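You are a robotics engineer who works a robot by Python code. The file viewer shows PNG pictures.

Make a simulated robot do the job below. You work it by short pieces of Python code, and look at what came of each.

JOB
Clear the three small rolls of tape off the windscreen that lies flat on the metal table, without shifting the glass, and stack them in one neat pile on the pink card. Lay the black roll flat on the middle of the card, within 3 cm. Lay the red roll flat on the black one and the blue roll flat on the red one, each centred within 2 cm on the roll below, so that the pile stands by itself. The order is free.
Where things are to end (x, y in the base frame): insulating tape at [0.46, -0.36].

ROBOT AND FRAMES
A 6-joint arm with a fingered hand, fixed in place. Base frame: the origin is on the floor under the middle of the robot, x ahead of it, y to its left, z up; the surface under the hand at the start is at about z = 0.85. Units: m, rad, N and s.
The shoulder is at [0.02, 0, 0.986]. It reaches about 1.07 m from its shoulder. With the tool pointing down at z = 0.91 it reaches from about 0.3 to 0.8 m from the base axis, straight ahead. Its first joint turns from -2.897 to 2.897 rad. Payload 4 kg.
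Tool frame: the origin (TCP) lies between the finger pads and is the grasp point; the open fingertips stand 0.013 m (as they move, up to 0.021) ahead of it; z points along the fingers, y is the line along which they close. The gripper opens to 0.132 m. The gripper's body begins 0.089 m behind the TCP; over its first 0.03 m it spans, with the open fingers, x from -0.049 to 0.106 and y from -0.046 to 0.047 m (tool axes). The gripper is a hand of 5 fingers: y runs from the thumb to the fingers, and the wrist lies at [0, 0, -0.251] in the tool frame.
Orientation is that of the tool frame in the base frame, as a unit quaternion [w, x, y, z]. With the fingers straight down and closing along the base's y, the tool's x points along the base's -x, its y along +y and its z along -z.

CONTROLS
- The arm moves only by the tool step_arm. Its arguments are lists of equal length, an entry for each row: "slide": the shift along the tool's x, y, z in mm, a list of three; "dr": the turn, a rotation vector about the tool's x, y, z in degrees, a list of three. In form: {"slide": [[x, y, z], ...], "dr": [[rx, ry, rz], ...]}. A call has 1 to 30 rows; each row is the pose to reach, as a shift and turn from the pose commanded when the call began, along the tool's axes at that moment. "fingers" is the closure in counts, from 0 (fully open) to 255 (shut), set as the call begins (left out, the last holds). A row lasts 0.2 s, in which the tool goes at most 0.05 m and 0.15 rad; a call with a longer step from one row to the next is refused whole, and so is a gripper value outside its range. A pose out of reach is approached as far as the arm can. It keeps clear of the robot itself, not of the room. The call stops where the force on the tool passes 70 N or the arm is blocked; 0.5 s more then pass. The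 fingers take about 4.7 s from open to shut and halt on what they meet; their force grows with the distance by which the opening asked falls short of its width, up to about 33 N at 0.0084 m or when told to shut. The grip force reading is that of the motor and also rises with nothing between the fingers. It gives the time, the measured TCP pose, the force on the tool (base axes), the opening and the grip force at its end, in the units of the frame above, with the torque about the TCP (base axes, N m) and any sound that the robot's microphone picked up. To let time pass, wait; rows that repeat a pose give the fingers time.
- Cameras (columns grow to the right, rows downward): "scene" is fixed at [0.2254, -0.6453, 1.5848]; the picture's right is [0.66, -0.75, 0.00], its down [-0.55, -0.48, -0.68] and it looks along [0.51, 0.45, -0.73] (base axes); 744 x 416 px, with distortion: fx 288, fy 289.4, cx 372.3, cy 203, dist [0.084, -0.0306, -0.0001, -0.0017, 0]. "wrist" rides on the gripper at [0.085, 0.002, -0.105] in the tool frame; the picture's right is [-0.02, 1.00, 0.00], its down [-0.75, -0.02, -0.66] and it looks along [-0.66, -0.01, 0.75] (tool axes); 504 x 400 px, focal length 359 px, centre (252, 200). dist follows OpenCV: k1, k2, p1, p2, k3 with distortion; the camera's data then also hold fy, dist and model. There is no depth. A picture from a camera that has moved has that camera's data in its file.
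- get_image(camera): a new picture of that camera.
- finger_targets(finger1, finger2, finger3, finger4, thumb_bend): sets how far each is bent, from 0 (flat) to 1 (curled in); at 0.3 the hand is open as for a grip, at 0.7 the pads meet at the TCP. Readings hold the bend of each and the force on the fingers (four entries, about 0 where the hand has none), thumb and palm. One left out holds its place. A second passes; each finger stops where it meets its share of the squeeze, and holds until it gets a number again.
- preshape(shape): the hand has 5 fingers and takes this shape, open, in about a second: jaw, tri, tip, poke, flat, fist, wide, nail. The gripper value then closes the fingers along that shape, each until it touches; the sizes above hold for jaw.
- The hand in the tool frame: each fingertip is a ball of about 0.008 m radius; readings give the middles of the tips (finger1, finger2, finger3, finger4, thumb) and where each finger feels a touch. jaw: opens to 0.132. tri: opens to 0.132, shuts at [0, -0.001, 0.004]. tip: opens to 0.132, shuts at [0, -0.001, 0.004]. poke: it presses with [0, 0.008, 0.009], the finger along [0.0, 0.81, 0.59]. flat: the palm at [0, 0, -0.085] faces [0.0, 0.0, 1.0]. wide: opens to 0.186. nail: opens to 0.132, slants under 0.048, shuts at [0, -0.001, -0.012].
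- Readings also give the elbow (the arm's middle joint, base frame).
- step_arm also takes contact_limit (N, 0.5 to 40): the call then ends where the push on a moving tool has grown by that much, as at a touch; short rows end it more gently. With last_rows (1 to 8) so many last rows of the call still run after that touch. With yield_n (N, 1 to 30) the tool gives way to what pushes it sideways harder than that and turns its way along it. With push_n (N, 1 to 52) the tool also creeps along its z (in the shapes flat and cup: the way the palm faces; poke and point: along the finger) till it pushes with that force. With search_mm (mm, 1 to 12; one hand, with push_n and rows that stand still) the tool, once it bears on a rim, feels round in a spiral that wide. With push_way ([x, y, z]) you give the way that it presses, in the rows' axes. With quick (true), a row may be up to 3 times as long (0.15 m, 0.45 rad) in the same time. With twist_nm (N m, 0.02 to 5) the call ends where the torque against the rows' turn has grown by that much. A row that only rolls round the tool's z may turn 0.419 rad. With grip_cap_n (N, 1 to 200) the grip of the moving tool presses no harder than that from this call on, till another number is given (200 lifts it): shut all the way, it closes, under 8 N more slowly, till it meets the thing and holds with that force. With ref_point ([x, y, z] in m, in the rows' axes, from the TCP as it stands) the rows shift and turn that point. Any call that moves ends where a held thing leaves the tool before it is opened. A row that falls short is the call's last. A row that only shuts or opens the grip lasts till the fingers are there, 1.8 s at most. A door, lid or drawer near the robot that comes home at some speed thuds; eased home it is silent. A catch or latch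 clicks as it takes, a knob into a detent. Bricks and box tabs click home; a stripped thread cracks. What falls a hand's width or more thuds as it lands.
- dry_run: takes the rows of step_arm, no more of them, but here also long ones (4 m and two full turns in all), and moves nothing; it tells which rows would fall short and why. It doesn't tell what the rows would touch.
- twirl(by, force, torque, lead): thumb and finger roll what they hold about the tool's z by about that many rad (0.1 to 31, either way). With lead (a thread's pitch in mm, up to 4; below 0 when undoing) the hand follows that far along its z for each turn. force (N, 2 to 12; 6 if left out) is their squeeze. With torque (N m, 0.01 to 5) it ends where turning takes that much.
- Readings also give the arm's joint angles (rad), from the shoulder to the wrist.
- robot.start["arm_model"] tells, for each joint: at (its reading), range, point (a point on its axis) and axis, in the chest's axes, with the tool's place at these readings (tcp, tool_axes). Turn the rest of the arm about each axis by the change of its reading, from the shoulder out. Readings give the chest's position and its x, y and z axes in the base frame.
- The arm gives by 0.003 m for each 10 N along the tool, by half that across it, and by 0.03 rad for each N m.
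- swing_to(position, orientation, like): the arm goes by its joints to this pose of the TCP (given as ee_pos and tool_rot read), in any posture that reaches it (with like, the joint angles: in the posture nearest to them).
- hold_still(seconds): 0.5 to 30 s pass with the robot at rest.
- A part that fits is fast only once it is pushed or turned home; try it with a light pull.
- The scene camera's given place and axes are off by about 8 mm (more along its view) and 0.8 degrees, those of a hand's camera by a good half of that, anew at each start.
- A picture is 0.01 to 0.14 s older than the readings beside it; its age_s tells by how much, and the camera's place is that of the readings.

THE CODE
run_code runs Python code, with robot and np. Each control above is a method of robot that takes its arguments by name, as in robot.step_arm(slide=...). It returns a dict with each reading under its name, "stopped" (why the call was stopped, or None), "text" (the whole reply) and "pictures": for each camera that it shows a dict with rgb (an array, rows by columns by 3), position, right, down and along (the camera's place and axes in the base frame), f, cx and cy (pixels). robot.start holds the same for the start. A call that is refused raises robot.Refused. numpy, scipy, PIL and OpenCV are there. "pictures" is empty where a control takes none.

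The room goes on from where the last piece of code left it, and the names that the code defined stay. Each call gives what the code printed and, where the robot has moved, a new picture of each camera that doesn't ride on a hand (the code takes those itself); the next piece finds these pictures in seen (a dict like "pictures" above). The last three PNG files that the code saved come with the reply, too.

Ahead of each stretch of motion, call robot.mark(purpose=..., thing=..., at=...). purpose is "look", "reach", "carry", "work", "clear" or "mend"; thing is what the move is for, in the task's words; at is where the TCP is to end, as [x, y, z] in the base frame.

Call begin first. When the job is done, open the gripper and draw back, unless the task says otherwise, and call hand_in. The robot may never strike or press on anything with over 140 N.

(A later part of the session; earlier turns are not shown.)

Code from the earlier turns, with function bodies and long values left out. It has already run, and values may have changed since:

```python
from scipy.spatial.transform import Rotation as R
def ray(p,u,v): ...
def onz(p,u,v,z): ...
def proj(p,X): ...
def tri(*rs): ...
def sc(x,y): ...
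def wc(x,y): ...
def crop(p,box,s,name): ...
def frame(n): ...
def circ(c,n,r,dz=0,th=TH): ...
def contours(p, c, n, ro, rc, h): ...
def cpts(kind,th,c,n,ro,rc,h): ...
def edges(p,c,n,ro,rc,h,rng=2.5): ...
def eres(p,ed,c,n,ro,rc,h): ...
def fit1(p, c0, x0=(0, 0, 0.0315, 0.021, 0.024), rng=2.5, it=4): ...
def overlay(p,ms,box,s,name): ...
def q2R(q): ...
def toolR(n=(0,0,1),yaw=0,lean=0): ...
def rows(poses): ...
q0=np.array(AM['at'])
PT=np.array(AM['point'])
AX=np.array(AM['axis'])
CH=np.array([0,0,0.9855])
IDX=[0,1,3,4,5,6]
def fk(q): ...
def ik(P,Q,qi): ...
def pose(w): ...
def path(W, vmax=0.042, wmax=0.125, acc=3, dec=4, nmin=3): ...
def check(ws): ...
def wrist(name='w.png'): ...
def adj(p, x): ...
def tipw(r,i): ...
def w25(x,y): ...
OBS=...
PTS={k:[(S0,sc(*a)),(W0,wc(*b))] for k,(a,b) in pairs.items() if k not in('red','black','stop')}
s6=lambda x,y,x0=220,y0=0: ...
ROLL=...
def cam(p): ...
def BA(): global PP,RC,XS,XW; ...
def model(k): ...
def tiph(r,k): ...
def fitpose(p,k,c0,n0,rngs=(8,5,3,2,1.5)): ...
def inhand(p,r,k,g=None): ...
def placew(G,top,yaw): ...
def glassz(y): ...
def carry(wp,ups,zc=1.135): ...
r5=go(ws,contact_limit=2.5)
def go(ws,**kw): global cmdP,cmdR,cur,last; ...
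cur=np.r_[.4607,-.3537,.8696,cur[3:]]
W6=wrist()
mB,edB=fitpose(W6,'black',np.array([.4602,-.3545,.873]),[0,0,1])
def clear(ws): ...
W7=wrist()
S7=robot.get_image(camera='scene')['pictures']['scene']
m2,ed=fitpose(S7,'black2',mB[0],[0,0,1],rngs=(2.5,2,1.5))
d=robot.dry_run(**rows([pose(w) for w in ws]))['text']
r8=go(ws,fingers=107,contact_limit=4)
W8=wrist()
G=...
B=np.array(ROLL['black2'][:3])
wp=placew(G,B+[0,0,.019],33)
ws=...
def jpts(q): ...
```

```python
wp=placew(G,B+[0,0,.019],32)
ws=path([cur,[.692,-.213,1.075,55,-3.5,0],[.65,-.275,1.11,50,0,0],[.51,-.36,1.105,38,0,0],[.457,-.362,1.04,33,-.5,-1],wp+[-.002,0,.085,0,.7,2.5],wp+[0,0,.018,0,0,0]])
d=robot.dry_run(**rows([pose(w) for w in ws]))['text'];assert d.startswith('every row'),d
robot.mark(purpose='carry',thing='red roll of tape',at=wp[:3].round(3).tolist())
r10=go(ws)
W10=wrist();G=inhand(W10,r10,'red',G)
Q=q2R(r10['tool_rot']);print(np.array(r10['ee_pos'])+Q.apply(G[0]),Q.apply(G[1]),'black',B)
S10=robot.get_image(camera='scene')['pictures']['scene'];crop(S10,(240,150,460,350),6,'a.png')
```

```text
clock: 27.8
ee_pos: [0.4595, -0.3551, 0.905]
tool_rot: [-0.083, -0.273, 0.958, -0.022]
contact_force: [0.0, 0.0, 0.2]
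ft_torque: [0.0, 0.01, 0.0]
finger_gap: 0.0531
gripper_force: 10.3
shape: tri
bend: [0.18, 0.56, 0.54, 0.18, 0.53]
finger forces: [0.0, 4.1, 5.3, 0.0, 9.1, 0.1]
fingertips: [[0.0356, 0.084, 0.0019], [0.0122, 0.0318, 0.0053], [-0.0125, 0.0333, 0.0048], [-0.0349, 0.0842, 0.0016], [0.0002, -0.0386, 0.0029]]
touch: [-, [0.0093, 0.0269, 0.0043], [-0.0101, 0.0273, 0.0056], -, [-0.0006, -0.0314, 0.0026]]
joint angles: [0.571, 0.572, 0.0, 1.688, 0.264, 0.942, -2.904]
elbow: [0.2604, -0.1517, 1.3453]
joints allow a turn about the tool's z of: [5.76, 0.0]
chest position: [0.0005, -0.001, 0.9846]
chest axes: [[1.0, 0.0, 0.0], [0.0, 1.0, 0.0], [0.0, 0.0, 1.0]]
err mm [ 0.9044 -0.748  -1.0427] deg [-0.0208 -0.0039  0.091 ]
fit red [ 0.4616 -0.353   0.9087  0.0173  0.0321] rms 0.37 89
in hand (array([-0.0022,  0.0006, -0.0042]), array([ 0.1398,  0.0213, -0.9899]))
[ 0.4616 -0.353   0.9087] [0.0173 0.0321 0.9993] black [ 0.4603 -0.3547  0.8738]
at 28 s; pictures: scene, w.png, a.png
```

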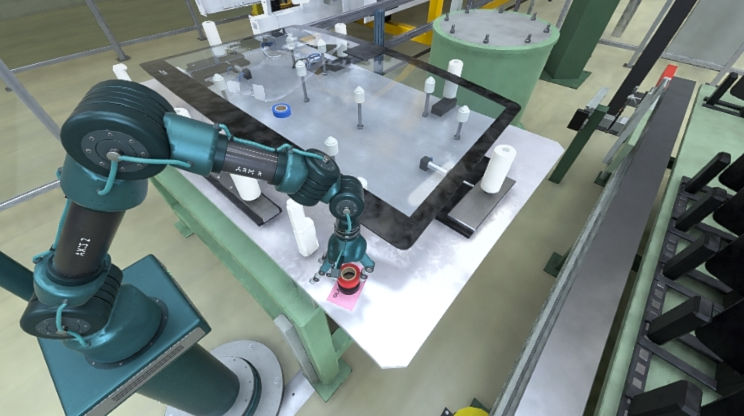

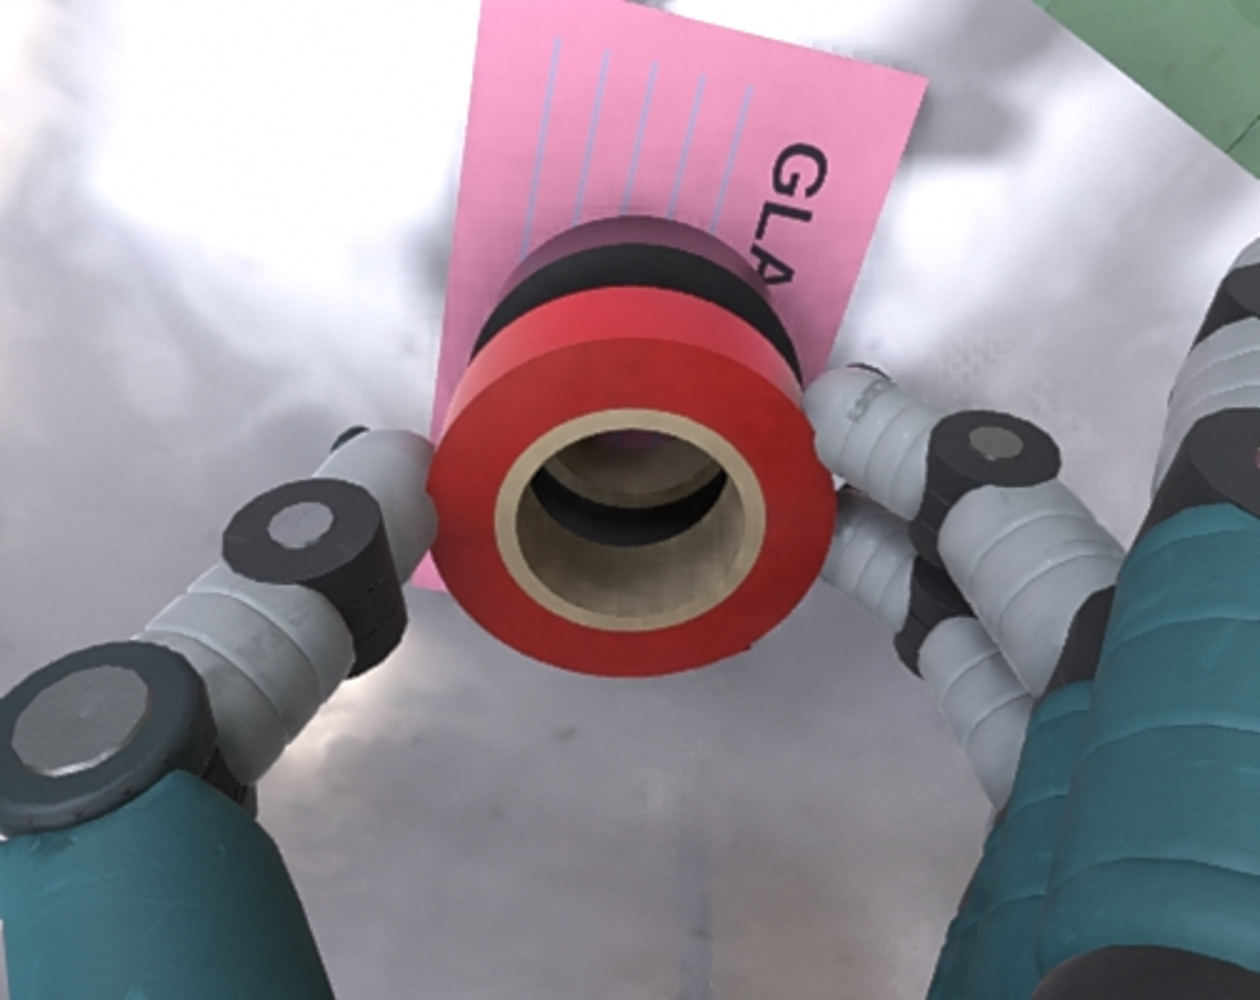

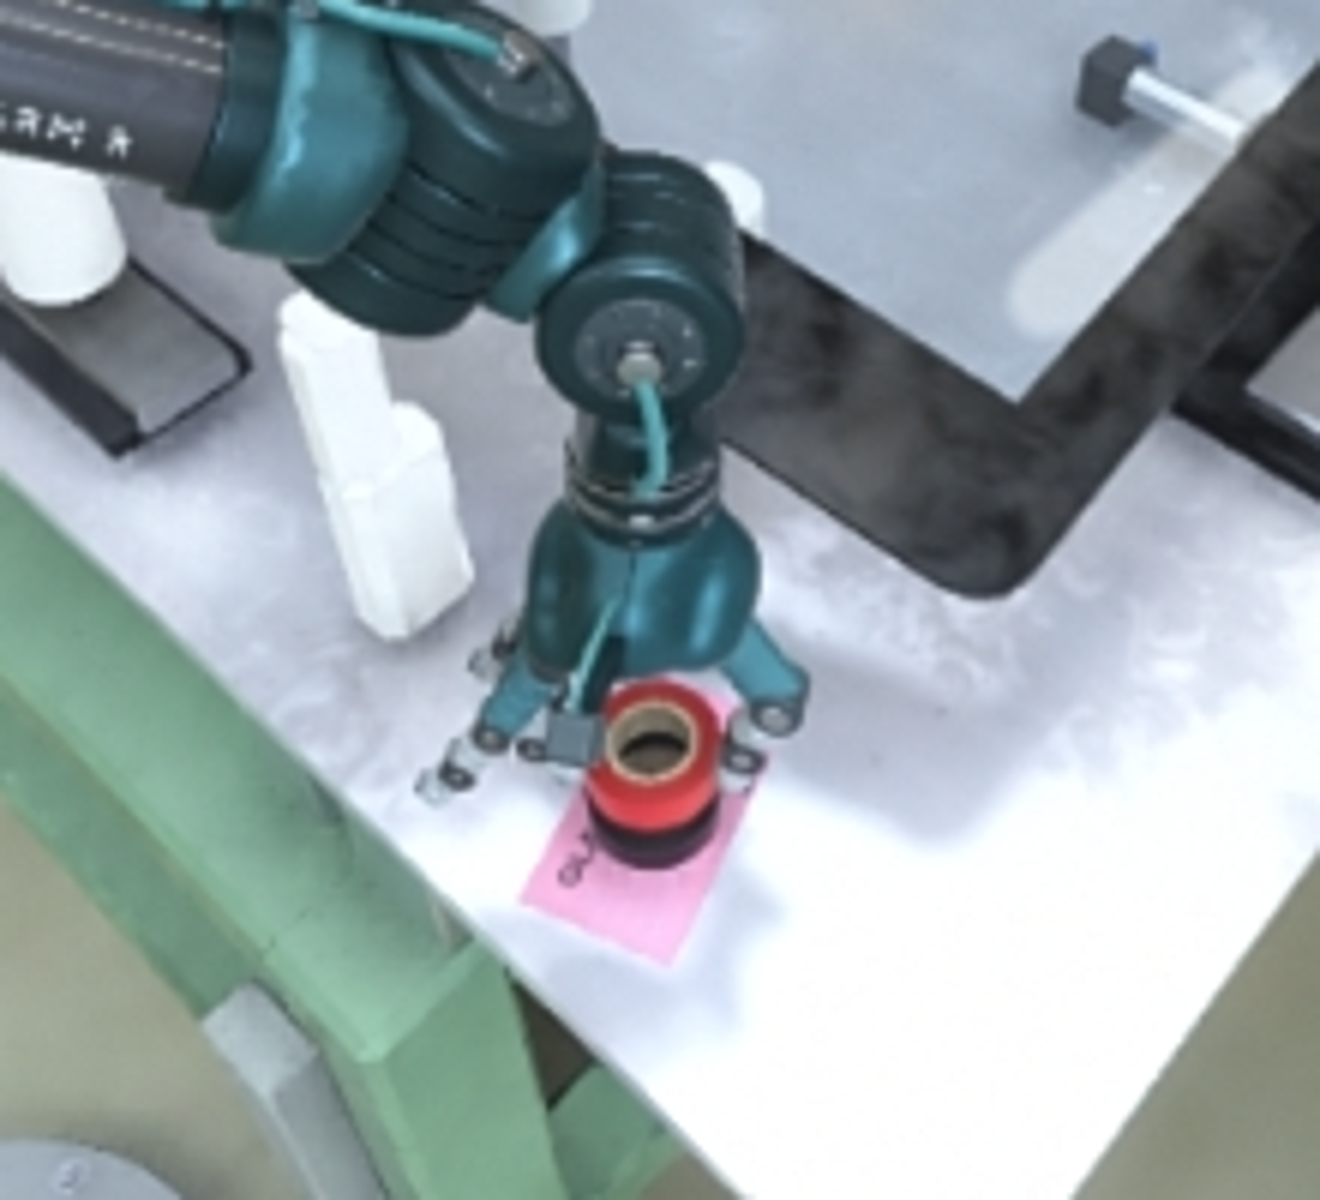

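```python
wp=placew(G,B+[-.0003,0,.0185],32);print(wp)
ws=path([cur,wp+[0,0,.006,0,0,0],wp-[0,0,.004,0,0,0]],vmax=.0042,acc=1,dec=4)
r11=go(ws,contact_limit=2.5)
W11=wrist();G11=inhand(W11,r11,'red',G)
Q=q2R(r11['tool_rot']);top=np.array(r11['ee_pos'])+Q.apply(G11[0]);print(top,Q.apply(G11[1]))
if r11['stopped'] and np.linalg.norm(top[:2]-B[:2])<.005 and abs(top[2]-B[2]-.019)<.003:
    robot.mark(purpose='clear',thing='red roll of tape',at=cur[:3].round(3).tolist())
    r12=go([cur],fingers=95)
    W12=wrist();mR,edR=fitpose(W12,'red',top,[0,0,1])
```

```text
[ 0.4579 -0.3566  0.8885 32.     -3.8114 -7.1872]
clock: 29.7
ee_pos: [0.4577, -0.3579, 0.888]
tool_rot: [-0.071, -0.273, 0.959, -0.011]
contact_force: [1.1, -0.2, 1.2]
ft_torque: [0.05, 0.04, 0.0]
finger_gap: 0.0531
gripper_force: 9.5
shape: tri
bend: [0.18, 0.56, 0.54, 0.18, 0.53]
finger forces: [0.1, 4.2, 5.4, 0.1, 9.3, 0.0]
fingertips: [[0.0356, 0.084, 0.0019], [0.0117, 0.0316, 0.0052], [-0.0125, 0.0333, 0.0048], [-0.0349, 0.0842, 0.0016], [0.0002, -0.0386, 0.0029]]
touch: [-, [0.0094, 0.026, 0.0045], [-0.0111, 0.0284, 0.0051], -, [-0.001, -0.0307, 0.0031]]
joint angles: [0.599, 0.59, 0.0, 1.7, 0.202, 0.915, -2.882]
elbow: [0.2593, -0.1619, 1.3408]
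joints allow a turn about the tool's z of: [5.76, 0.0]
chest position: [0.0005, -0.001, 0.9846]
chest axes: [[1.0, 0.0, 0.0], [0.0, 1.0, 0.0], [0.0, 0.0, 1.0]]
stopped in row 7: the force on the tool changed by as much as was asked; the commanded pose now lies on the row's line, as far along as the tool got
err mm [-0.2546 -1.3775  0.071 ] deg [-0.2293 -0.0361  0.0373]
fit red [ 0.4599 -0.3564  0.8928 -0.0069 -0.0031] rms 0.39 90
in hand (array([-0.0019,  0.0002, -0.0052]), array([ 0.1497,  0.0187, -0.9886]))
[ 0.4599 -0.3564  0.8928] [-0.0069 -0.0031  1.    ]
clock: 31.5
ee_pos: [0.4571, -0.3563, 0.8882]
tool_rot: [-0.073, -0.274, 0.959, -0.007]
contact_force: [0.9, 0.1, -0.1]
mean force: [-0.08, -0.11, 0.24]
ft_torque: [-0.01, 0.01, -0.01]
finger_gap: 0.0812
gripper_force: 0.1
shape: tri
bend: [0.05, 0.45, 0.45, 0.02, 0.45]
finger forces: [0.0, 0.1, 0.0, 0.1, 0.0, 0.0]
fingertips: [[0.035, 0.0979, -0.0086], [0.012, 0.0491, 0.0046], [-0.0113, 0.0489, 0.0054], [-0.0349, 0.1018, -0.012], [-0.0001, -0.0503, 0.0025]]
joint angles: [0.599, 0.592, 0.0, 1.696, 0.201, 0.923, -2.883]
elbow: [0.2565, -0.1602, 1.3421]
joints allow a turn about the tool's z of: [5.76, 0.0]
chest position: [0.0005, -0.001, 0.9846]
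chest axes: [[1.0, 0.0, 0.0], [0.0, 1.0, 0.0], [0.0, 0.0, 1.0]]
err mm [-0.8546  0.2225  0.271 ] deg [0.1561 0.3099 0.1127]
fit red [ 0.4603 -0.3544  0.8932 -0.0047 -0.0126] rms 0.39 92
at 32 s; pictures: scene, w.png
```

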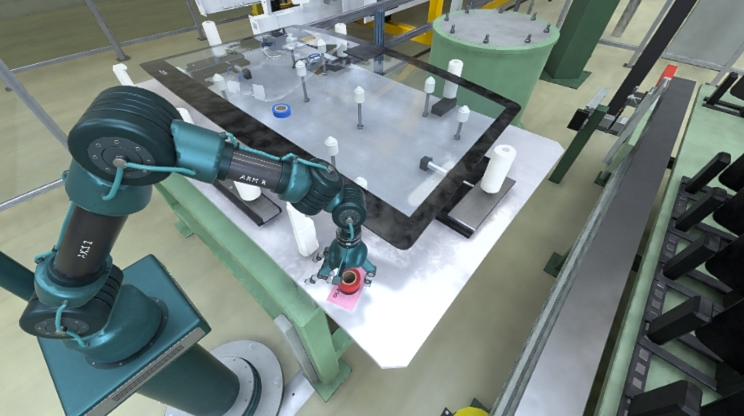

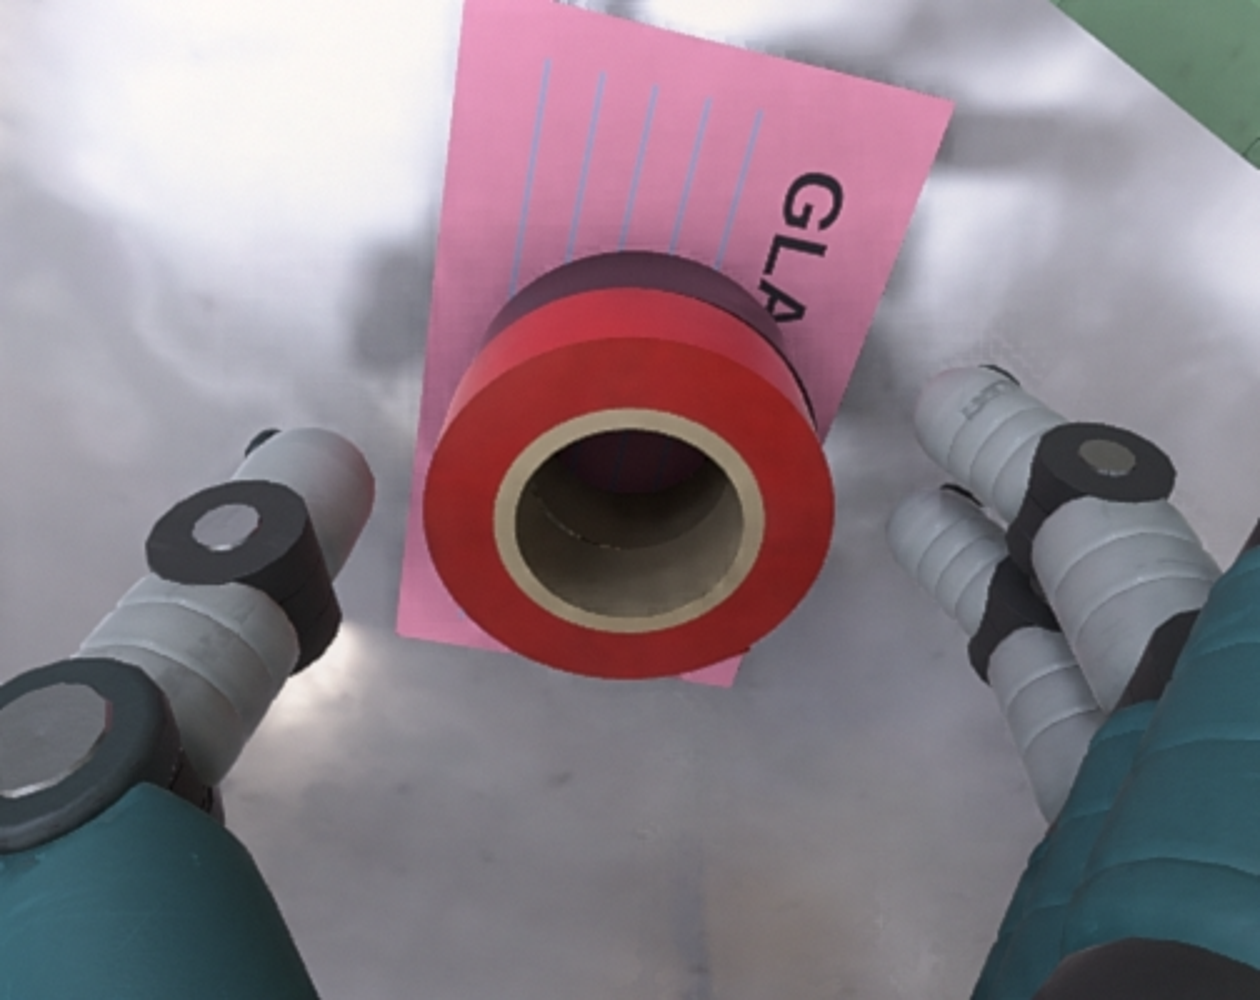

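```python
ws=path([cur,cur+[0,0,.07,0,0,0],[.457,-.365,1.06,34,0,-1],[.49,-.33,1.135,39,0,0],[.58,-.12,1.145,53,0,0],[.675,.12,1.145,70,2,0],[.699,.198,1.115,75,1,0]],vmax=.046)
check(ws);clear(ws)
```

```text
[ 0.458 -0.357  0.895 32.004 -3.793 -7.241] [ 0.6   0.58  1.69  0.2   0.94 -2.89] 0.0
[ 0.458 -0.357  0.917 32.061 -3.689 -7.07 ] [ 0.6   0.56  1.67  0.21  0.98 -2.9 ] 0.0
[ 0.458 -0.358  0.954 32.327 -3.242 -6.328] [ 0.61  0.52  1.63  0.22  1.05 -2.92] 0.0
[ 0.459 -0.359  0.997 32.989 -2.294 -4.736] [ 0.62  0.47  1.57  0.19  1.14 -2.94] 0.0
[ 0.462 -0.358  1.041 34.133 -1.101 -2.67 ] [ 0.64  0.43  1.51  0.13  1.22 -2.93] 0.0
[ 0.471 -0.349  1.083 35.947 -0.251 -1.019] [ 0.64  0.4   1.43  0.07  1.31 -2.91] 0.0
[ 0.487 -0.323  1.113 38.644 -0.01  -0.311] [ 0.6   0.39  1.37  0.03  1.39 -2.87] 0.0
[ 0.506 -0.287  1.128 41.551  0.001 -0.119] [ 0.53  0.38  1.34  0.01  1.42 -2.84] 0.0
[ 0.524 -0.248  1.135 44.373  0.021 -0.046] [ 0.46  0.37  1.33  0.01  1.44 -2.81] 0.0
[ 0.542 -0.208  1.139 47.153  0.083 -0.015] [ 0.38  0.37  1.33  0.    1.44 -2.77] 0.0
[ 0.559 -0.167  1.141 49.925  0.191 -0.003] [ 0.3   0.37  1.31  0.    1.45 -2.74] 0.0
[ 0.576 -0.127  1.143 52.707  0.346 -0.   ] [ 0.22  0.39  1.29 -0.    1.46 -2.72] 0.0
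[ 0.592 -0.086  1.143 55.511  0.546  0.   ] [ 0.15  0.41  1.26 -0.    1.47 -2.69] 0.0
[ 0.609 -0.046  1.144 58.337  0.78   0.   ] [ 0.08  0.43  1.21 -0.    1.48 -2.67] 0.0
[ 0.625 -0.005  1.144 61.174  1.014  0.   ] [ 0.01  0.47  1.15 -0.    1.5  -2.65] 0.0
[ 0.641  0.036  1.142 64.012  1.222  0.   ] [-0.06  0.51  1.08 -0.    1.53 -2.63] 0.0
[ 0.656  0.077  1.14  66.839  1.372  0.   ] [-0.12  0.57  1.   -0.    1.56 -2.62] 0.0
[ 0.672  0.117  1.135 69.638  1.428  0.   ] [-0.18  0.63  0.89  0.    1.59 -2.61] 0.0
[ 0.684  0.153  1.128 72.042  1.357  0.   ] [-0.23  0.7   0.78  0.    1.64 -2.6 ] 0.0
[ 0.693  0.178  1.122 73.712  1.206  0.   ] [-0.26  0.75  0.69  0.    1.67 -2.6 ] 0.0
[ 0.697  0.193  1.117 74.683  1.06   0.   ] [-0.28  0.79  0.63  0.    1.7  -2.6 ] 0.0
[ 0.699  0.198  1.115 75.     1.     0.   ] [-0.28  0.81  0.61  0.    1.71 -2.6 ] 0.0
every row is in reach
fingertips at the last pose, as now bent (base frame): [[0.595, 0.19, 1.121], [0.648, 0.199, 1.109], [0.654, 0.222, 1.11], [0.609, 0.258, 1.126], [0.748, 0.185, 1.113]]
[[0.034 0.034 0.035 0.037 0.036 0.029 0.03  0.042 0.044 0.052 0.059 0.08
  0.109 0.141 0.176 0.208 0.237 0.269 0.298 0.319 0.331 0.335]
 [0.289 0.289 0.29  0.292 0.291 0.284 0.264 0.233 0.2   0.167 0.136 0.11
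  0.091 0.086 0.082 0.077 0.083 0.092 0.1   0.11  0.118 0.121]
 [0.021 0.027 0.053 0.066 0.079 0.094 0.106 0.107 0.104 0.101 0.098 0.094
  0.09  0.086 0.082 0.077 0.072 0.064 0.056 0.048 0.043 0.041]]
at 32 s; pictures: scene
```

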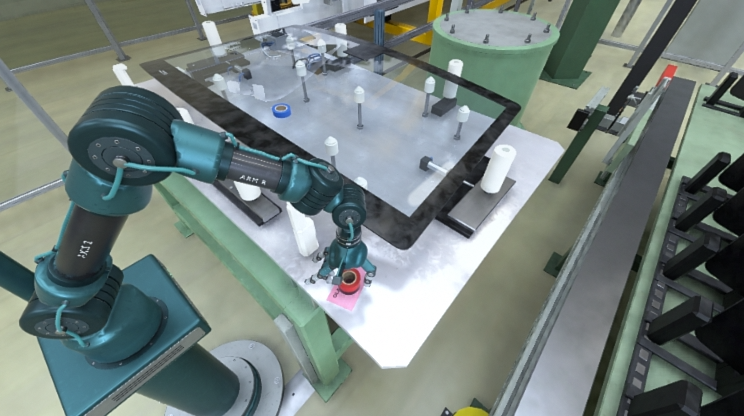

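```python
robot.mark(purpose='reach',thing='blue roll of tape',at=[.701,.201,1.071])
r13=go(ws)
W13=wrist();m,ed=fitpose(W13,'blue',*model('blue')[:2],rngs=(12,8,5,3,2,1.5));OBS.append(('blue',W13,ed))
BA()
overlay(cam(W13),[model('blue')],(0,0,504,400),2,'w.png')
```

```text
clock: 36.3
ee_pos: [0.6963, 0.1985, 1.118]
tool_rot: [0.009, -0.608, 0.794, -0.006]
contact_force: [0.7, 0.2, -0.1]
ft_torque: [0.01, 0.03, -0.01]
finger_gap: 0.0814
gripper_force: 0.0
shape: tri
bend: [0.05, 0.45, 0.45, 0.01, 0.45]
finger forces: [0.0, 0.0, 0.1, 0.0, 0.1, 0.0]
fingertips: [[0.035, 0.0979, -0.0086], [0.012, 0.0491, 0.0046], [-0.0113, 0.0489, 0.0054], [-0.0349, 0.1018, -0.012], [-0.0001, -0.0503, 0.0025]]
joint angles: [-0.283, 0.792, 0.0, 0.632, -0.03, 1.696, -2.566]
elbow: [0.3558, 0.0989, 1.2762]
joints allow a turn about the tool's z of: [5.585, -0.349]
chest position: [0.0005, -0.001, 0.9846]
chest axes: [[1.0, 0.0, 0.0], [0.0, 1.0, 0.0], [0.0, 0.0, 1.0]]
err mm [-2.7  0.5  3. ] deg [-0.1966 -0.2764 -0.1166]
fit blue [ 0.7001  0.199   1.0735  0.004  -0.0661] rms 0.27 92
cost 45.04503728485997 XS [-0.0001  0.0101 -0.0151  0.0038 -0.0024 -0.012 ] XW [-0.0019 -0.002  -0.0018  0.0043  0.0018 -0.01  ] sd [0.0008 0.0008 0.0012 0.0013 0.0019 0.0013] [ 0.0202  0.3807 -0.1151]
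red [ 0.6959 -0.212   1.0342  0.0046 -0.167   0.031   0.0191] [0.0007 0.0009 0.0012]
black [ 0.7019 -0.0008  1.06    0.0076 -0.1004  0.0309  0.0191] [0.0007 0.0009 0.0011]
blue [ 0.7013  0.1995  1.0742  0.0051 -0.0533  0.0307  0.0192] [0.0006 0.001  0.0012]
black2 [ 0.4618 -0.3549  0.8733  0.0032 -0.0089  0.0308  0.0186] [0.0009 0.0008 0.0013]
{'post': array([0.4551, 0.084 , 1.0671]), 'c1': array([ 0.5102, -0.2983,  0.8536]), 'c2': array([ 0.5365, -0.3704,  0.8516]), 'c3': array([ 0.4153, -0.4092,  0.8516]), 'c4': array([ 0.3901, -0.3389,  0.8518]), 'pin': array([1.0459, 0.1556, 1.0469]), 'pinb': array([1.0473, 0.1604, 0.8598]), 'pin2': array([ 1.2723, -0.2123,  1.0058]), 'pin2b': array([ 1.2753, -0.2125,  0.8579])}
card [ 0.463  -0.3542  0.8521]
[array([-0.3, -0.2]), array([-0.4,  0.9]), array([0.3, 0.7]), array([-0. ,  0.8]), array([-0.4,  0.7]), array([-1.2,  0.1]), array([-1.5,  0.6]), array([ 1.8, -1.4]), array([ 6.8, -7.7]), array([ 4.5, -6.1])]
at 36 s; pictures: scene, w.png
```

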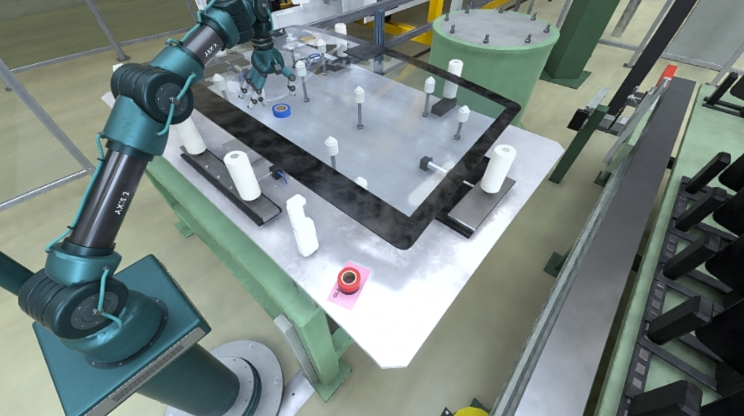

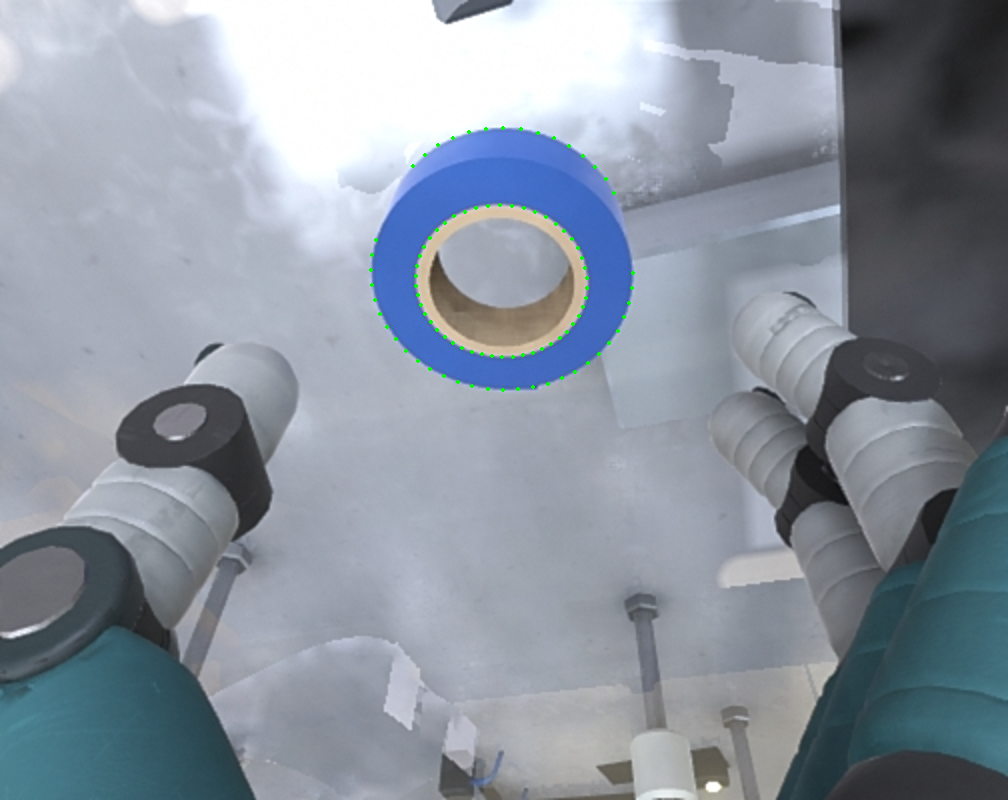

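```python
ws=path([cur,[.7005,.199,1.09,75,-.8,0],[.7012,.1995,1.0698,75,-1.5,0]],vmax=.012,acc=1,dec=2)
d=robot.dry_run(**rows([pose(w) for w in ws]))['text'];assert d.startswith('every row'),d
r14=go(ws,fingers=107,contact_limit=4)
W14=wrist();tiph(r14,'blue');G=inhand(W14,r14,'blue')
if not r14['stopped'] and np.linalg.norm(G[0][:2])<.005 and -.007<G[0][2]<-.001:
    r15=go([cur],fingers=180,grip_cap_n=10)
    W15=wrist();G=inhand(W15,r15,'blue',G)
```

```text
clock: 38.5
ee_pos: [0.7028, 0.1991, 1.0693]
tool_rot: [-0.011, -0.607, 0.795, 0.002]
contact_force: [0.5, -0.3, -0.1]
ft_torque: [-0.02, 0.01, 0.0]
finger_gap: 0.0758
gripper_force: 0.1
shape: tri
bend: [0.01, 0.47, 0.47, 0.01, 0.47]
finger forces: [0.0, 0.1, 0.0, 0.0, 0.0, 0.0]
fingertips: [[0.0348, 0.1031, -0.012], [0.012, 0.0462, 0.0052], [-0.0118, 0.0458, 0.0043], [-0.0344, 0.1029, -0.0127], [-0.0001, -0.0479, 0.0036]]
joint angles: [-0.281, 0.82, 0.0, 0.71, -0.021, 1.632, -2.574]
elbow: [0.3654, 0.0998, 1.2648]
joints allow a turn about the tool's z of: [5.76, -0.524]
chest position: [0.0005, -0.001, 0.9846]
chest axes: [[1.0, 0.0, 0.0], [0.0, 1.0, 0.0], [0.0, 0.0, 1.0]]
err mm [ 1.6 -0.4 -0.5] deg [-0.1672 -0.3013 -0.2717]
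tip 1 height over base 0.0098 gap 0.0076
tip 2 height over base 0.0091 gap 0.0069
tip 4 height over base 0.0108 gap 0.0108
fit blue [ 0.7003  0.2005  1.0736  0.0075 -0.0585] rms 0.21 92
in hand (array([-0.0007,  0.0028, -0.0042]), array([ 0.0694, -0.0062, -0.9976]))
clock: 40.0
ee_pos: [0.7027, 0.1992, 1.0693]
tool_rot: [-0.011, -0.607, 0.795, 0.002]
contact_force: [-0.3, 0.0, 0.4]
mean force: [0.08, -0.25, -0.07]
ft_torque: [-0.02, -0.03, -0.01]
finger_gap: 0.0542
gripper_force: 10.0
shape: tri
bend: [0.1, 0.55, 0.55, 0.1, 0.53]
finger forces: [0.1, 4.6, 4.6, 0.0, 9.3, 0.0]
fingertips: [[0.0349, 0.0933, -0.0054], [0.0113, 0.0344, 0.0056], [-0.0121, 0.0341, 0.0047], [-0.0348, 0.0949, -0.0046], [-0.0001, -0.039, 0.0028]]
touch: [-, [0.0083, 0.0281, 0.0051], [-0.008, 0.0293, 0.0053], -, [0.0002, -0.0308, 0.002]]
joint angles: [-0.283, 0.82, 0.0, 0.712, -0.019, 1.632, -2.574]
elbow: [0.3654, 0.0998, 1.2648]
joints allow a turn about the tool's z of: [5.76, -0.524]
chest position: [0.0005, -0.001, 0.9846]
chest axes: [[1.0, 0.0, 0.0], [0.0, 1.0, 0.0], [0.0, 0.0, 1.0]]
err mm [ 1.5 -0.3 -0.5] deg [-0.1672 -0.3013 -0.2717]
fit blue [ 0.7027  0.1993  1.0736  0.0062 -0.0498] rms 0.24 89
in hand (array([ 0.    ,  0.0001, -0.0043]), array([ 0.0614, -0.0026, -0.9981]))
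at 40 s; pictures: scene, w.png
```

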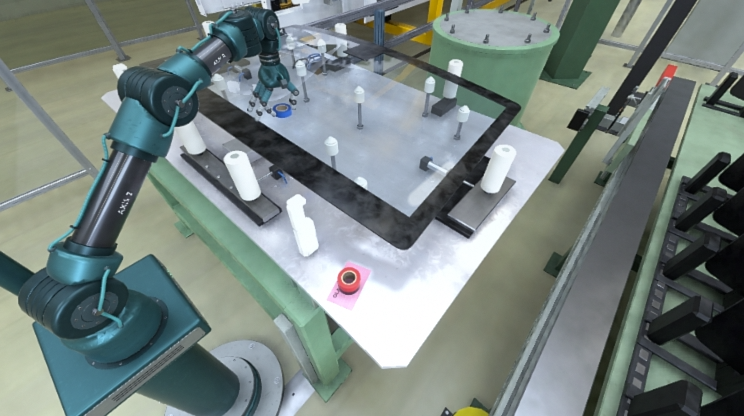

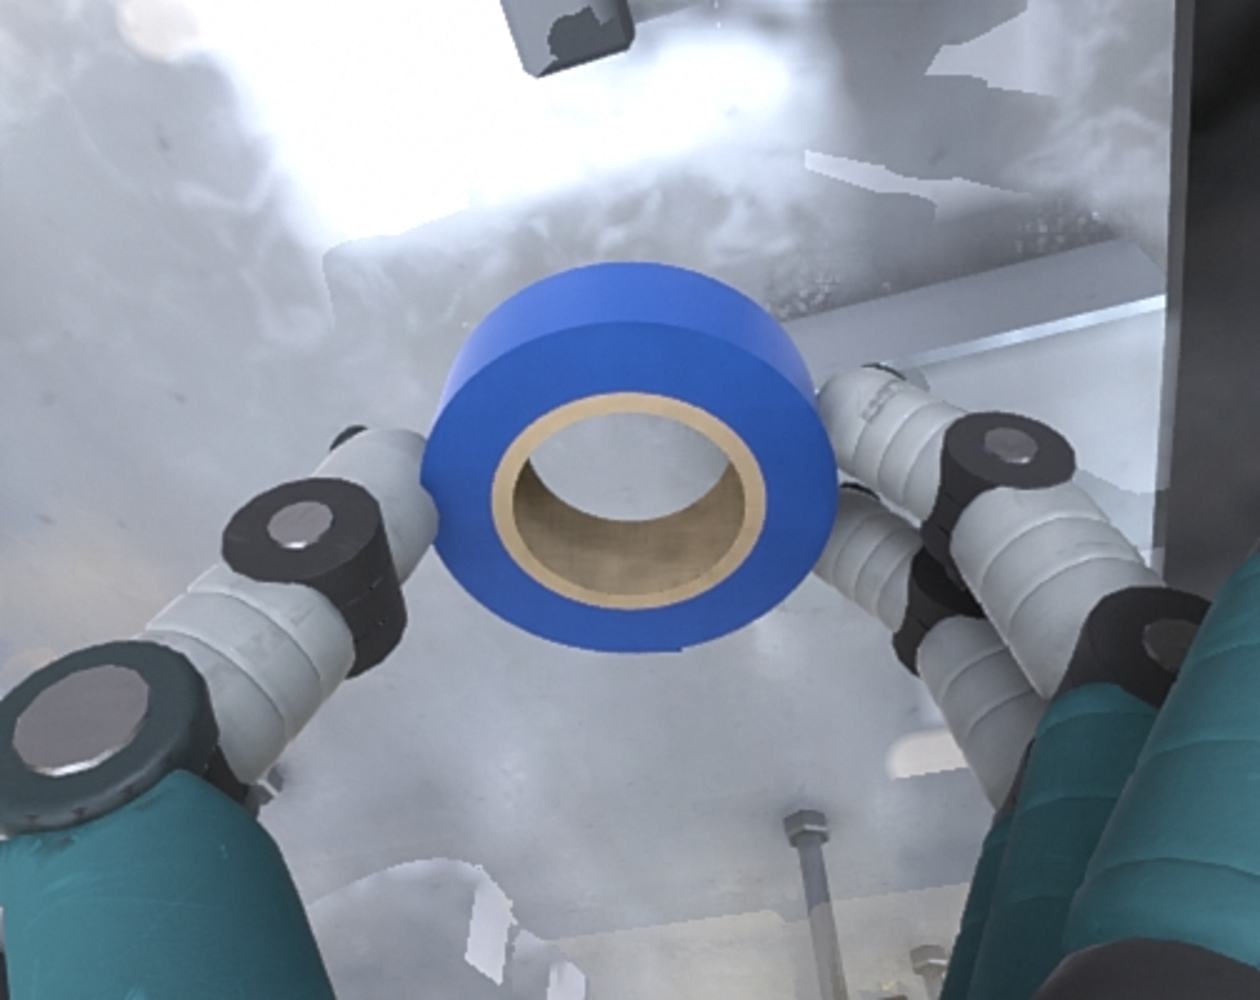

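```python
mR,_=fitpose(W12,'red',mR[0],[0,0,1]);B=np.array(ROLL['black2'][:3])
T=np.r_[(mR[0][:2]+B[:2])/2,mR[0][2]]
wp=placew(G,T+[0,0,.019],33);print(T,wp)
ws=path([cur,[.70,.198,1.115,75,.5,0],[.675,.12,1.145,70,2,0],[.58,-.12,1.145,53,0,0],[.49,-.33,1.137,39,0,0],[.459,-.366,1.07,34,0,-.5],wp+[0,0,.085,0,.2,.7],wp+[0,0,.018,0,0,0]],vmax=.044)
d=robot.dry_run(**rows([pose(w) for w in ws]))['text'];assert d.startswith('every row'),d
clear(ws)
robot.mark(purpose='carry',thing='blue roll of tape',at=wp[:3].round(3).tolist())
r16=go(ws)
W16=wrist();G=inhand(W16,r16,'blue',G)
Q=q2R(r16['tool_rot']);print(np.array(r16['ee_pos'])+Q.apply(G[0]),Q.apply(G[1]),'red',T)
S16=robot.get_image(camera='scene')['pictures']['scene'];crop(S16,(240,150,460,350),6,'a.png')
```

```text
fit red [ 0.4618 -0.3546  0.8926 -0.0036 -0.0125] rms 0.39 93
[ 0.4618 -0.3548  0.8926] [ 0.4616 -0.355   0.9073 33.     -0.9598 -3.3901]
[[0.328 0.326 0.308 0.277 0.245 0.215 0.184 0.149 0.117 0.087 0.064 0.055
  0.046 0.047 0.036 0.034 0.036 0.036 0.034 0.033 0.033 0.033]
 [0.114 0.112 0.104 0.094 0.086 0.078 0.082 0.084 0.09  0.105 0.13  0.16
  0.193 0.226 0.258 0.283 0.291 0.291 0.289 0.288 0.288 0.288]
 [0.002 0.023 0.048 0.062 0.07  0.076 0.081 0.086 0.09  0.094 0.098 0.101
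  0.105 0.109 0.11  0.102 0.083 0.069 0.06  0.054 0.041 0.038]]
clock: 44.8
ee_pos: [0.4621, -0.3562, 0.9255]
tool_rot: [-0.031, -0.282, 0.959, -0.009]
contact_force: [0.5, -0.3, -1.0]
ft_torque: [-0.01, 0.0, -0.03]
finger_gap: 0.0539
gripper_force: 10.1
shape: tri
bend: [0.26, 0.54, 0.54, 0.26, 0.53]
finger forces: [0.0, 4.7, 4.7, 0.0, 9.3, 0.1]
fingertips: [[0.0352, 0.0775, 0.0036], [0.0113, 0.0344, 0.0056], [-0.0121, 0.0341, 0.0047], [-0.035, 0.0782, 0.0032], [-0.0001, -0.039, 0.0028]]
touch: [-, [0.0091, 0.0281, 0.0051], [-0.0083, 0.0295, 0.0054], -, [-0.0001, -0.0312, 0.0029]]
joint angles: [0.637, 0.525, 0.0, 1.691, 0.103, 0.944, -2.866]
elbow: [0.2323, -0.1594, 1.359]
joints allow a turn about the tool's z of: [5.76, 0.0]
chest position: [0.0005, -0.001, 0.9846]
chest axes: [[1.0, 0.0, 0.0], [0.0, 1.0, 0.0], [0.0, 0.0, 1.0]]
err mm [ 0.4871 -1.2415  0.2154] deg [ 0.0383  0.238  -0.2042]
fit blue [ 0.4627 -0.3585  0.9297  0.0034  0.005 ] rms 0.2 90
in hand (array([ 0.001 , -0.0023, -0.0041]), array([ 0.0589,  0.0026, -0.9983]))
[ 0.4627 -0.3585  0.9297] [0.0034 0.005  1.    ] red [ 0.4618 -0.3548  0.8926]
at 45 s; pictures: scene, w.png, a.png
```

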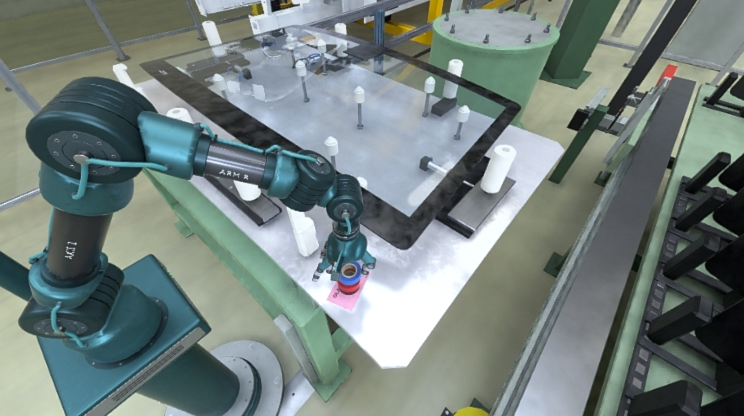

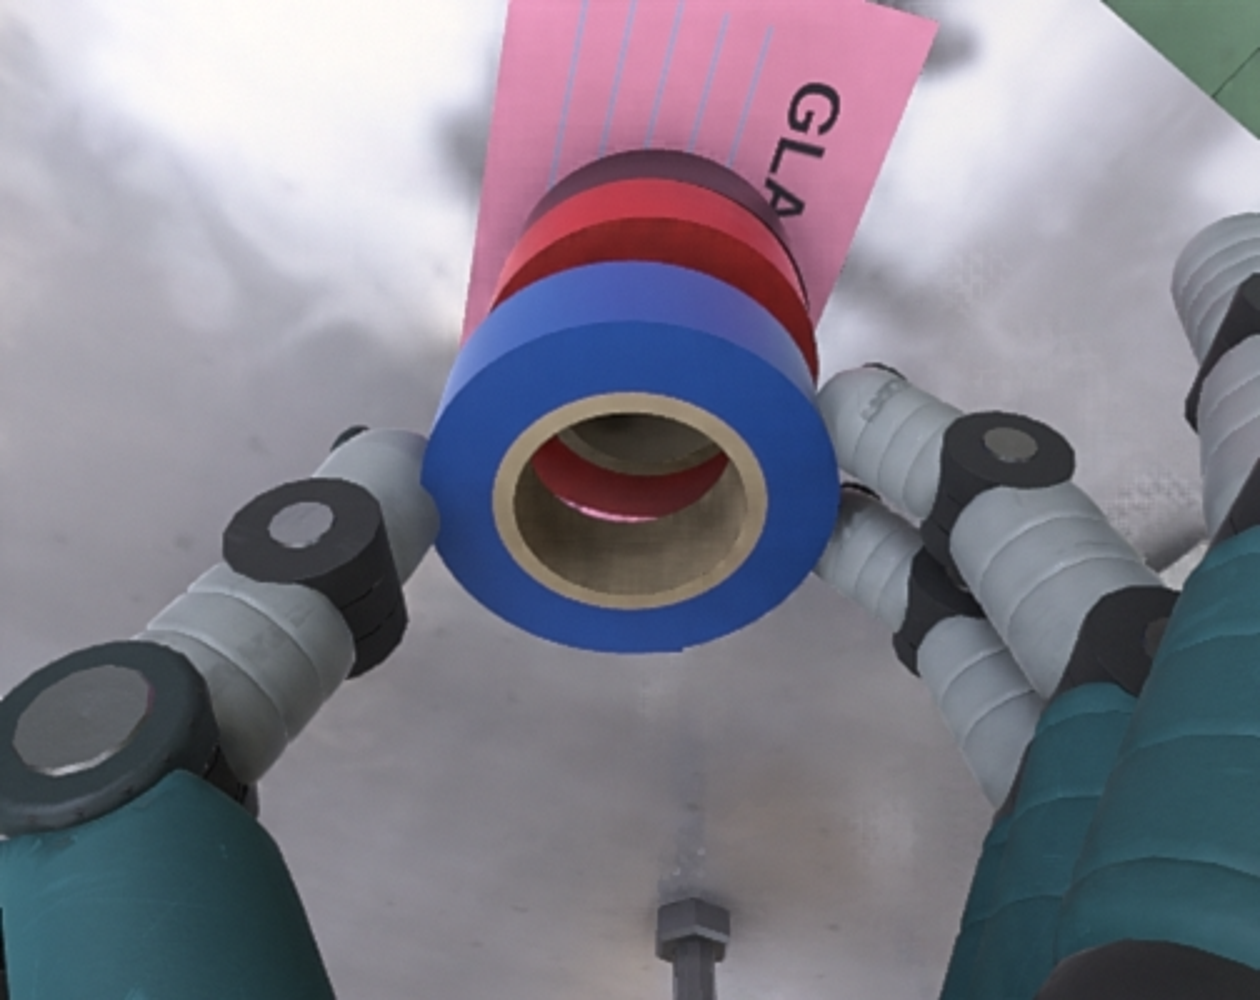

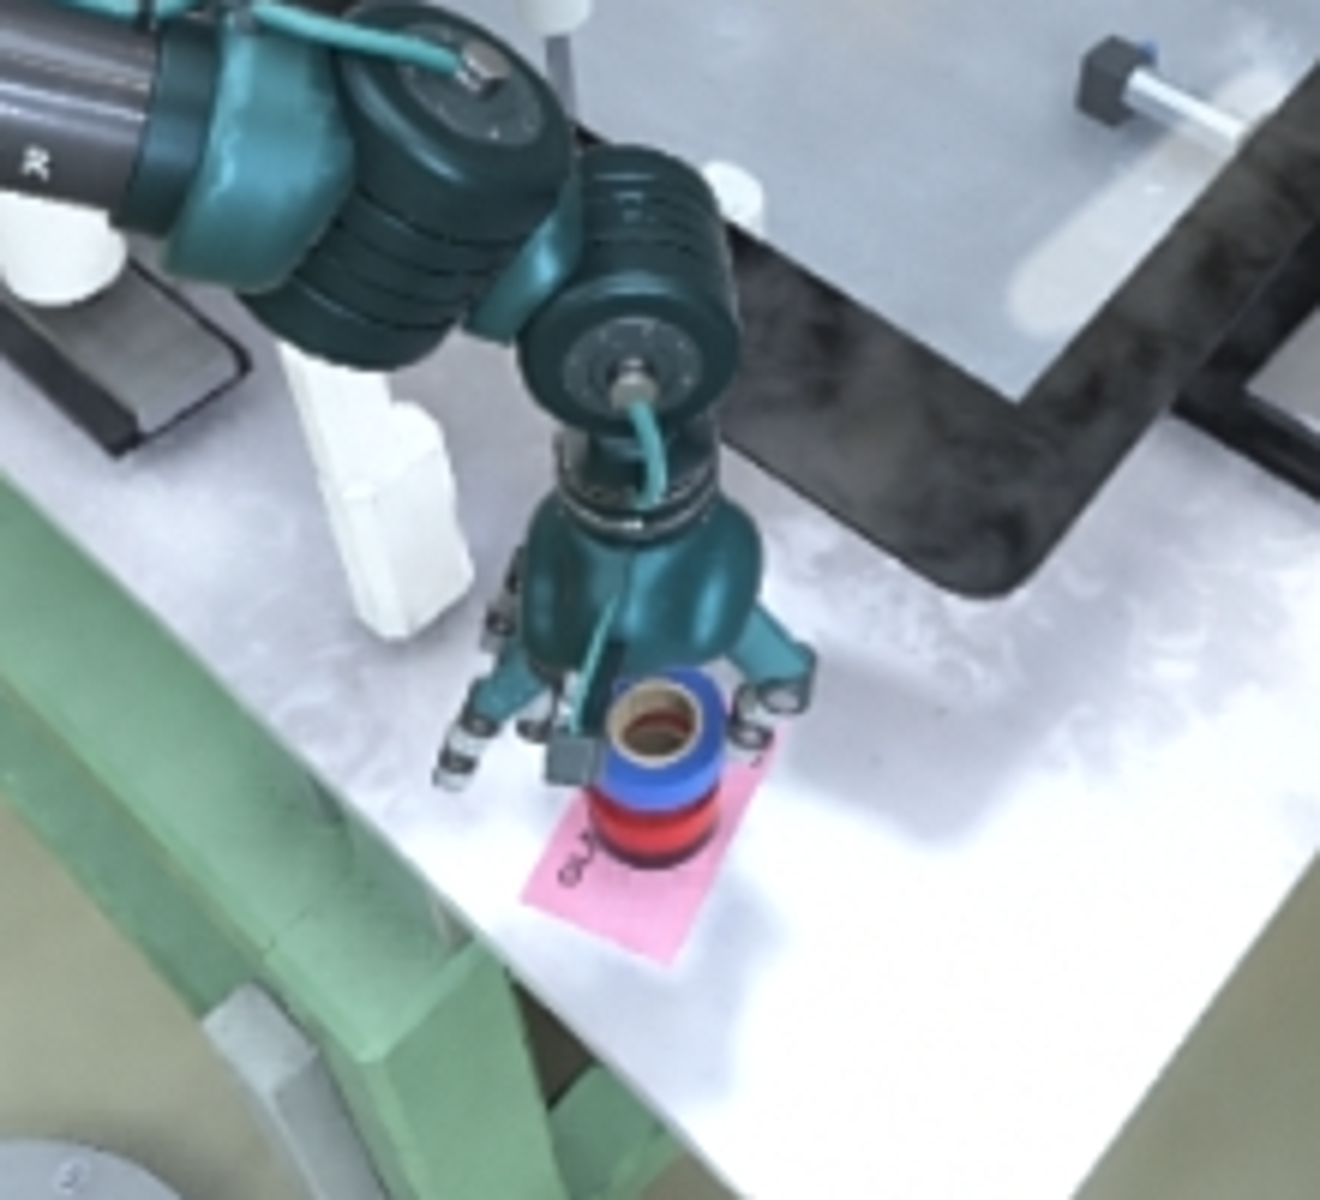

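```python
dc=onz(cam(W16),*w25(939,22),.853)-onz(cam(W12),*w25(954,100),.853)
off=(np.array(r16['ee_pos'])+Q.apply(G[0])-T-dc)[:2];print('ref',dc,'off',off);assert np.linalg.norm(off)<.006
wp=cur.copy();wp[:2]-=off;wp[2]=.9073
ws=path([cur,wp+[0,0,.007,0,0,0],wp-[0,0,.004,0,0,0]],vmax=.0042,acc=1,dec=4)
r17=go(ws,contact_limit=2.5)
W17=wrist();G17=inhand(W17,r17,'blue',G)
Q=q2R(r17['tool_rot']);top=np.array(r17['ee_pos'])+Q.apply(G17[0]);print(top,Q.apply(G17[1]))
if r17['stopped'] and np.linalg.norm(top[:2]-T[:2])<.006 and abs(top[2]-T[2]-.019)<.003:
    robot.mark(purpose='clear',thing='blue roll of tape',at=cur[:3].round(3).tolist())
    r18=go([cur],fingers=90)
    W18=wrist();mU,_=fitpose(W18,'blue',top,[0,0,1])
```

```text
ref [-0.     -0.0015  0.    ] off [ 0.0009 -0.0022]
clock: 46.8
ee_pos: [0.4612, -0.3539, 0.9067]
tool_rot: [-0.031, -0.282, 0.959, -0.009]
contact_force: [0.2, -0.8, 1.7]
ft_torque: [0.03, 0.04, 0.01]
finger_gap: 0.0539
gripper_force: 9.3
shape: tri
bend: [0.26, 0.55, 0.55, 0.26, 0.53]
finger forces: [0.1, 4.9, 5.0, 0.0, 9.7, 0.0]
fingertips: [[0.0352, 0.0775, 0.0036], [0.0113, 0.0344, 0.0056], [-0.0121, 0.0341, 0.0047], [-0.035, 0.0782, 0.0032], [-0.0001, -0.039, 0.0028]]
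touch: [-, [0.0087, 0.0297, 0.0052], [-0.0075, 0.0294, 0.0046], -, [-0.0007, -0.0303, 0.003]]
joint angles: [0.635, 0.543, 0.0, 1.719, 0.096, 0.901, -2.855]
elbow: [0.2357, -0.1609, 1.3531]
joints allow a turn about the tool's z of: [5.76, 0.0]
chest position: [0.0005, -0.001, 0.9846]
chest axes: [[1.0, 0.0, 0.0], [0.0, 1.0, 0.0], [0.0, 0.0, 1.0]]
stopped in row 7: the force on the tool changed by as much as was asked; the commanded pose now lies on the row's line, as far along as the tool got
err mm [ 0.494  -1.1077 -0.0342] deg [ 0.044   0.242  -0.2044]
fit blue [ 0.4629 -0.3553  0.9104 -0.0002 -0.0031] rms 0.22 89
in hand (array([-0.0004, -0.002 , -0.0038]), array([ 0.0664, -0.0023, -0.9978]))
[ 0.4629 -0.3553  0.9104] [-0.0002 -0.0031  1.    ]
clock: 48.7
ee_pos: [0.4596, -0.3533, 0.9064]
tool_rot: [-0.031, -0.282, 0.959, -0.009]
contact_force: [0.0, 0.2, -0.5]
mean force: [0.14, 0.11, 0.38]
ft_torque: [0.01, -0.01, 0.0]
finger_gap: 0.0846
gripper_force: 0.1
shape: tri
bend: [0.02, 0.44, 0.44, 0.03, 0.45]
finger forces: [0.0, 0.0, 0.0, 0.0, 0.0, 0.0]
fingertips: [[0.0355, 0.1018, -0.0119], [0.0122, 0.05, 0.0057], [-0.0116, 0.0505, 0.0044], [-0.035, 0.099, -0.0107], [0.0004, -0.0514, 0.0034]]
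joint angles: [0.635, 0.541, 0.0, 1.723, 0.096, 0.897, -2.855]
elbow: [0.2354, -0.1623, 1.3538]
joints allow a turn about the tool's z of: [5.76, 0.0]
chest position: [0.0005, -0.001, 0.9846]
chest axes: [[1.0, 0.0, 0.0], [0.0, 1.0, 0.0], [0.0, 0.0, 1.0]]
err mm [-1.106  -0.5077 -0.3342] deg [ 0.044   0.242  -0.2044]
fit blue [ 0.4618 -0.3542  0.9111 -0.0007 -0.0074] rms 0.16 91
at 49 s; pictures: scene, w.png
```

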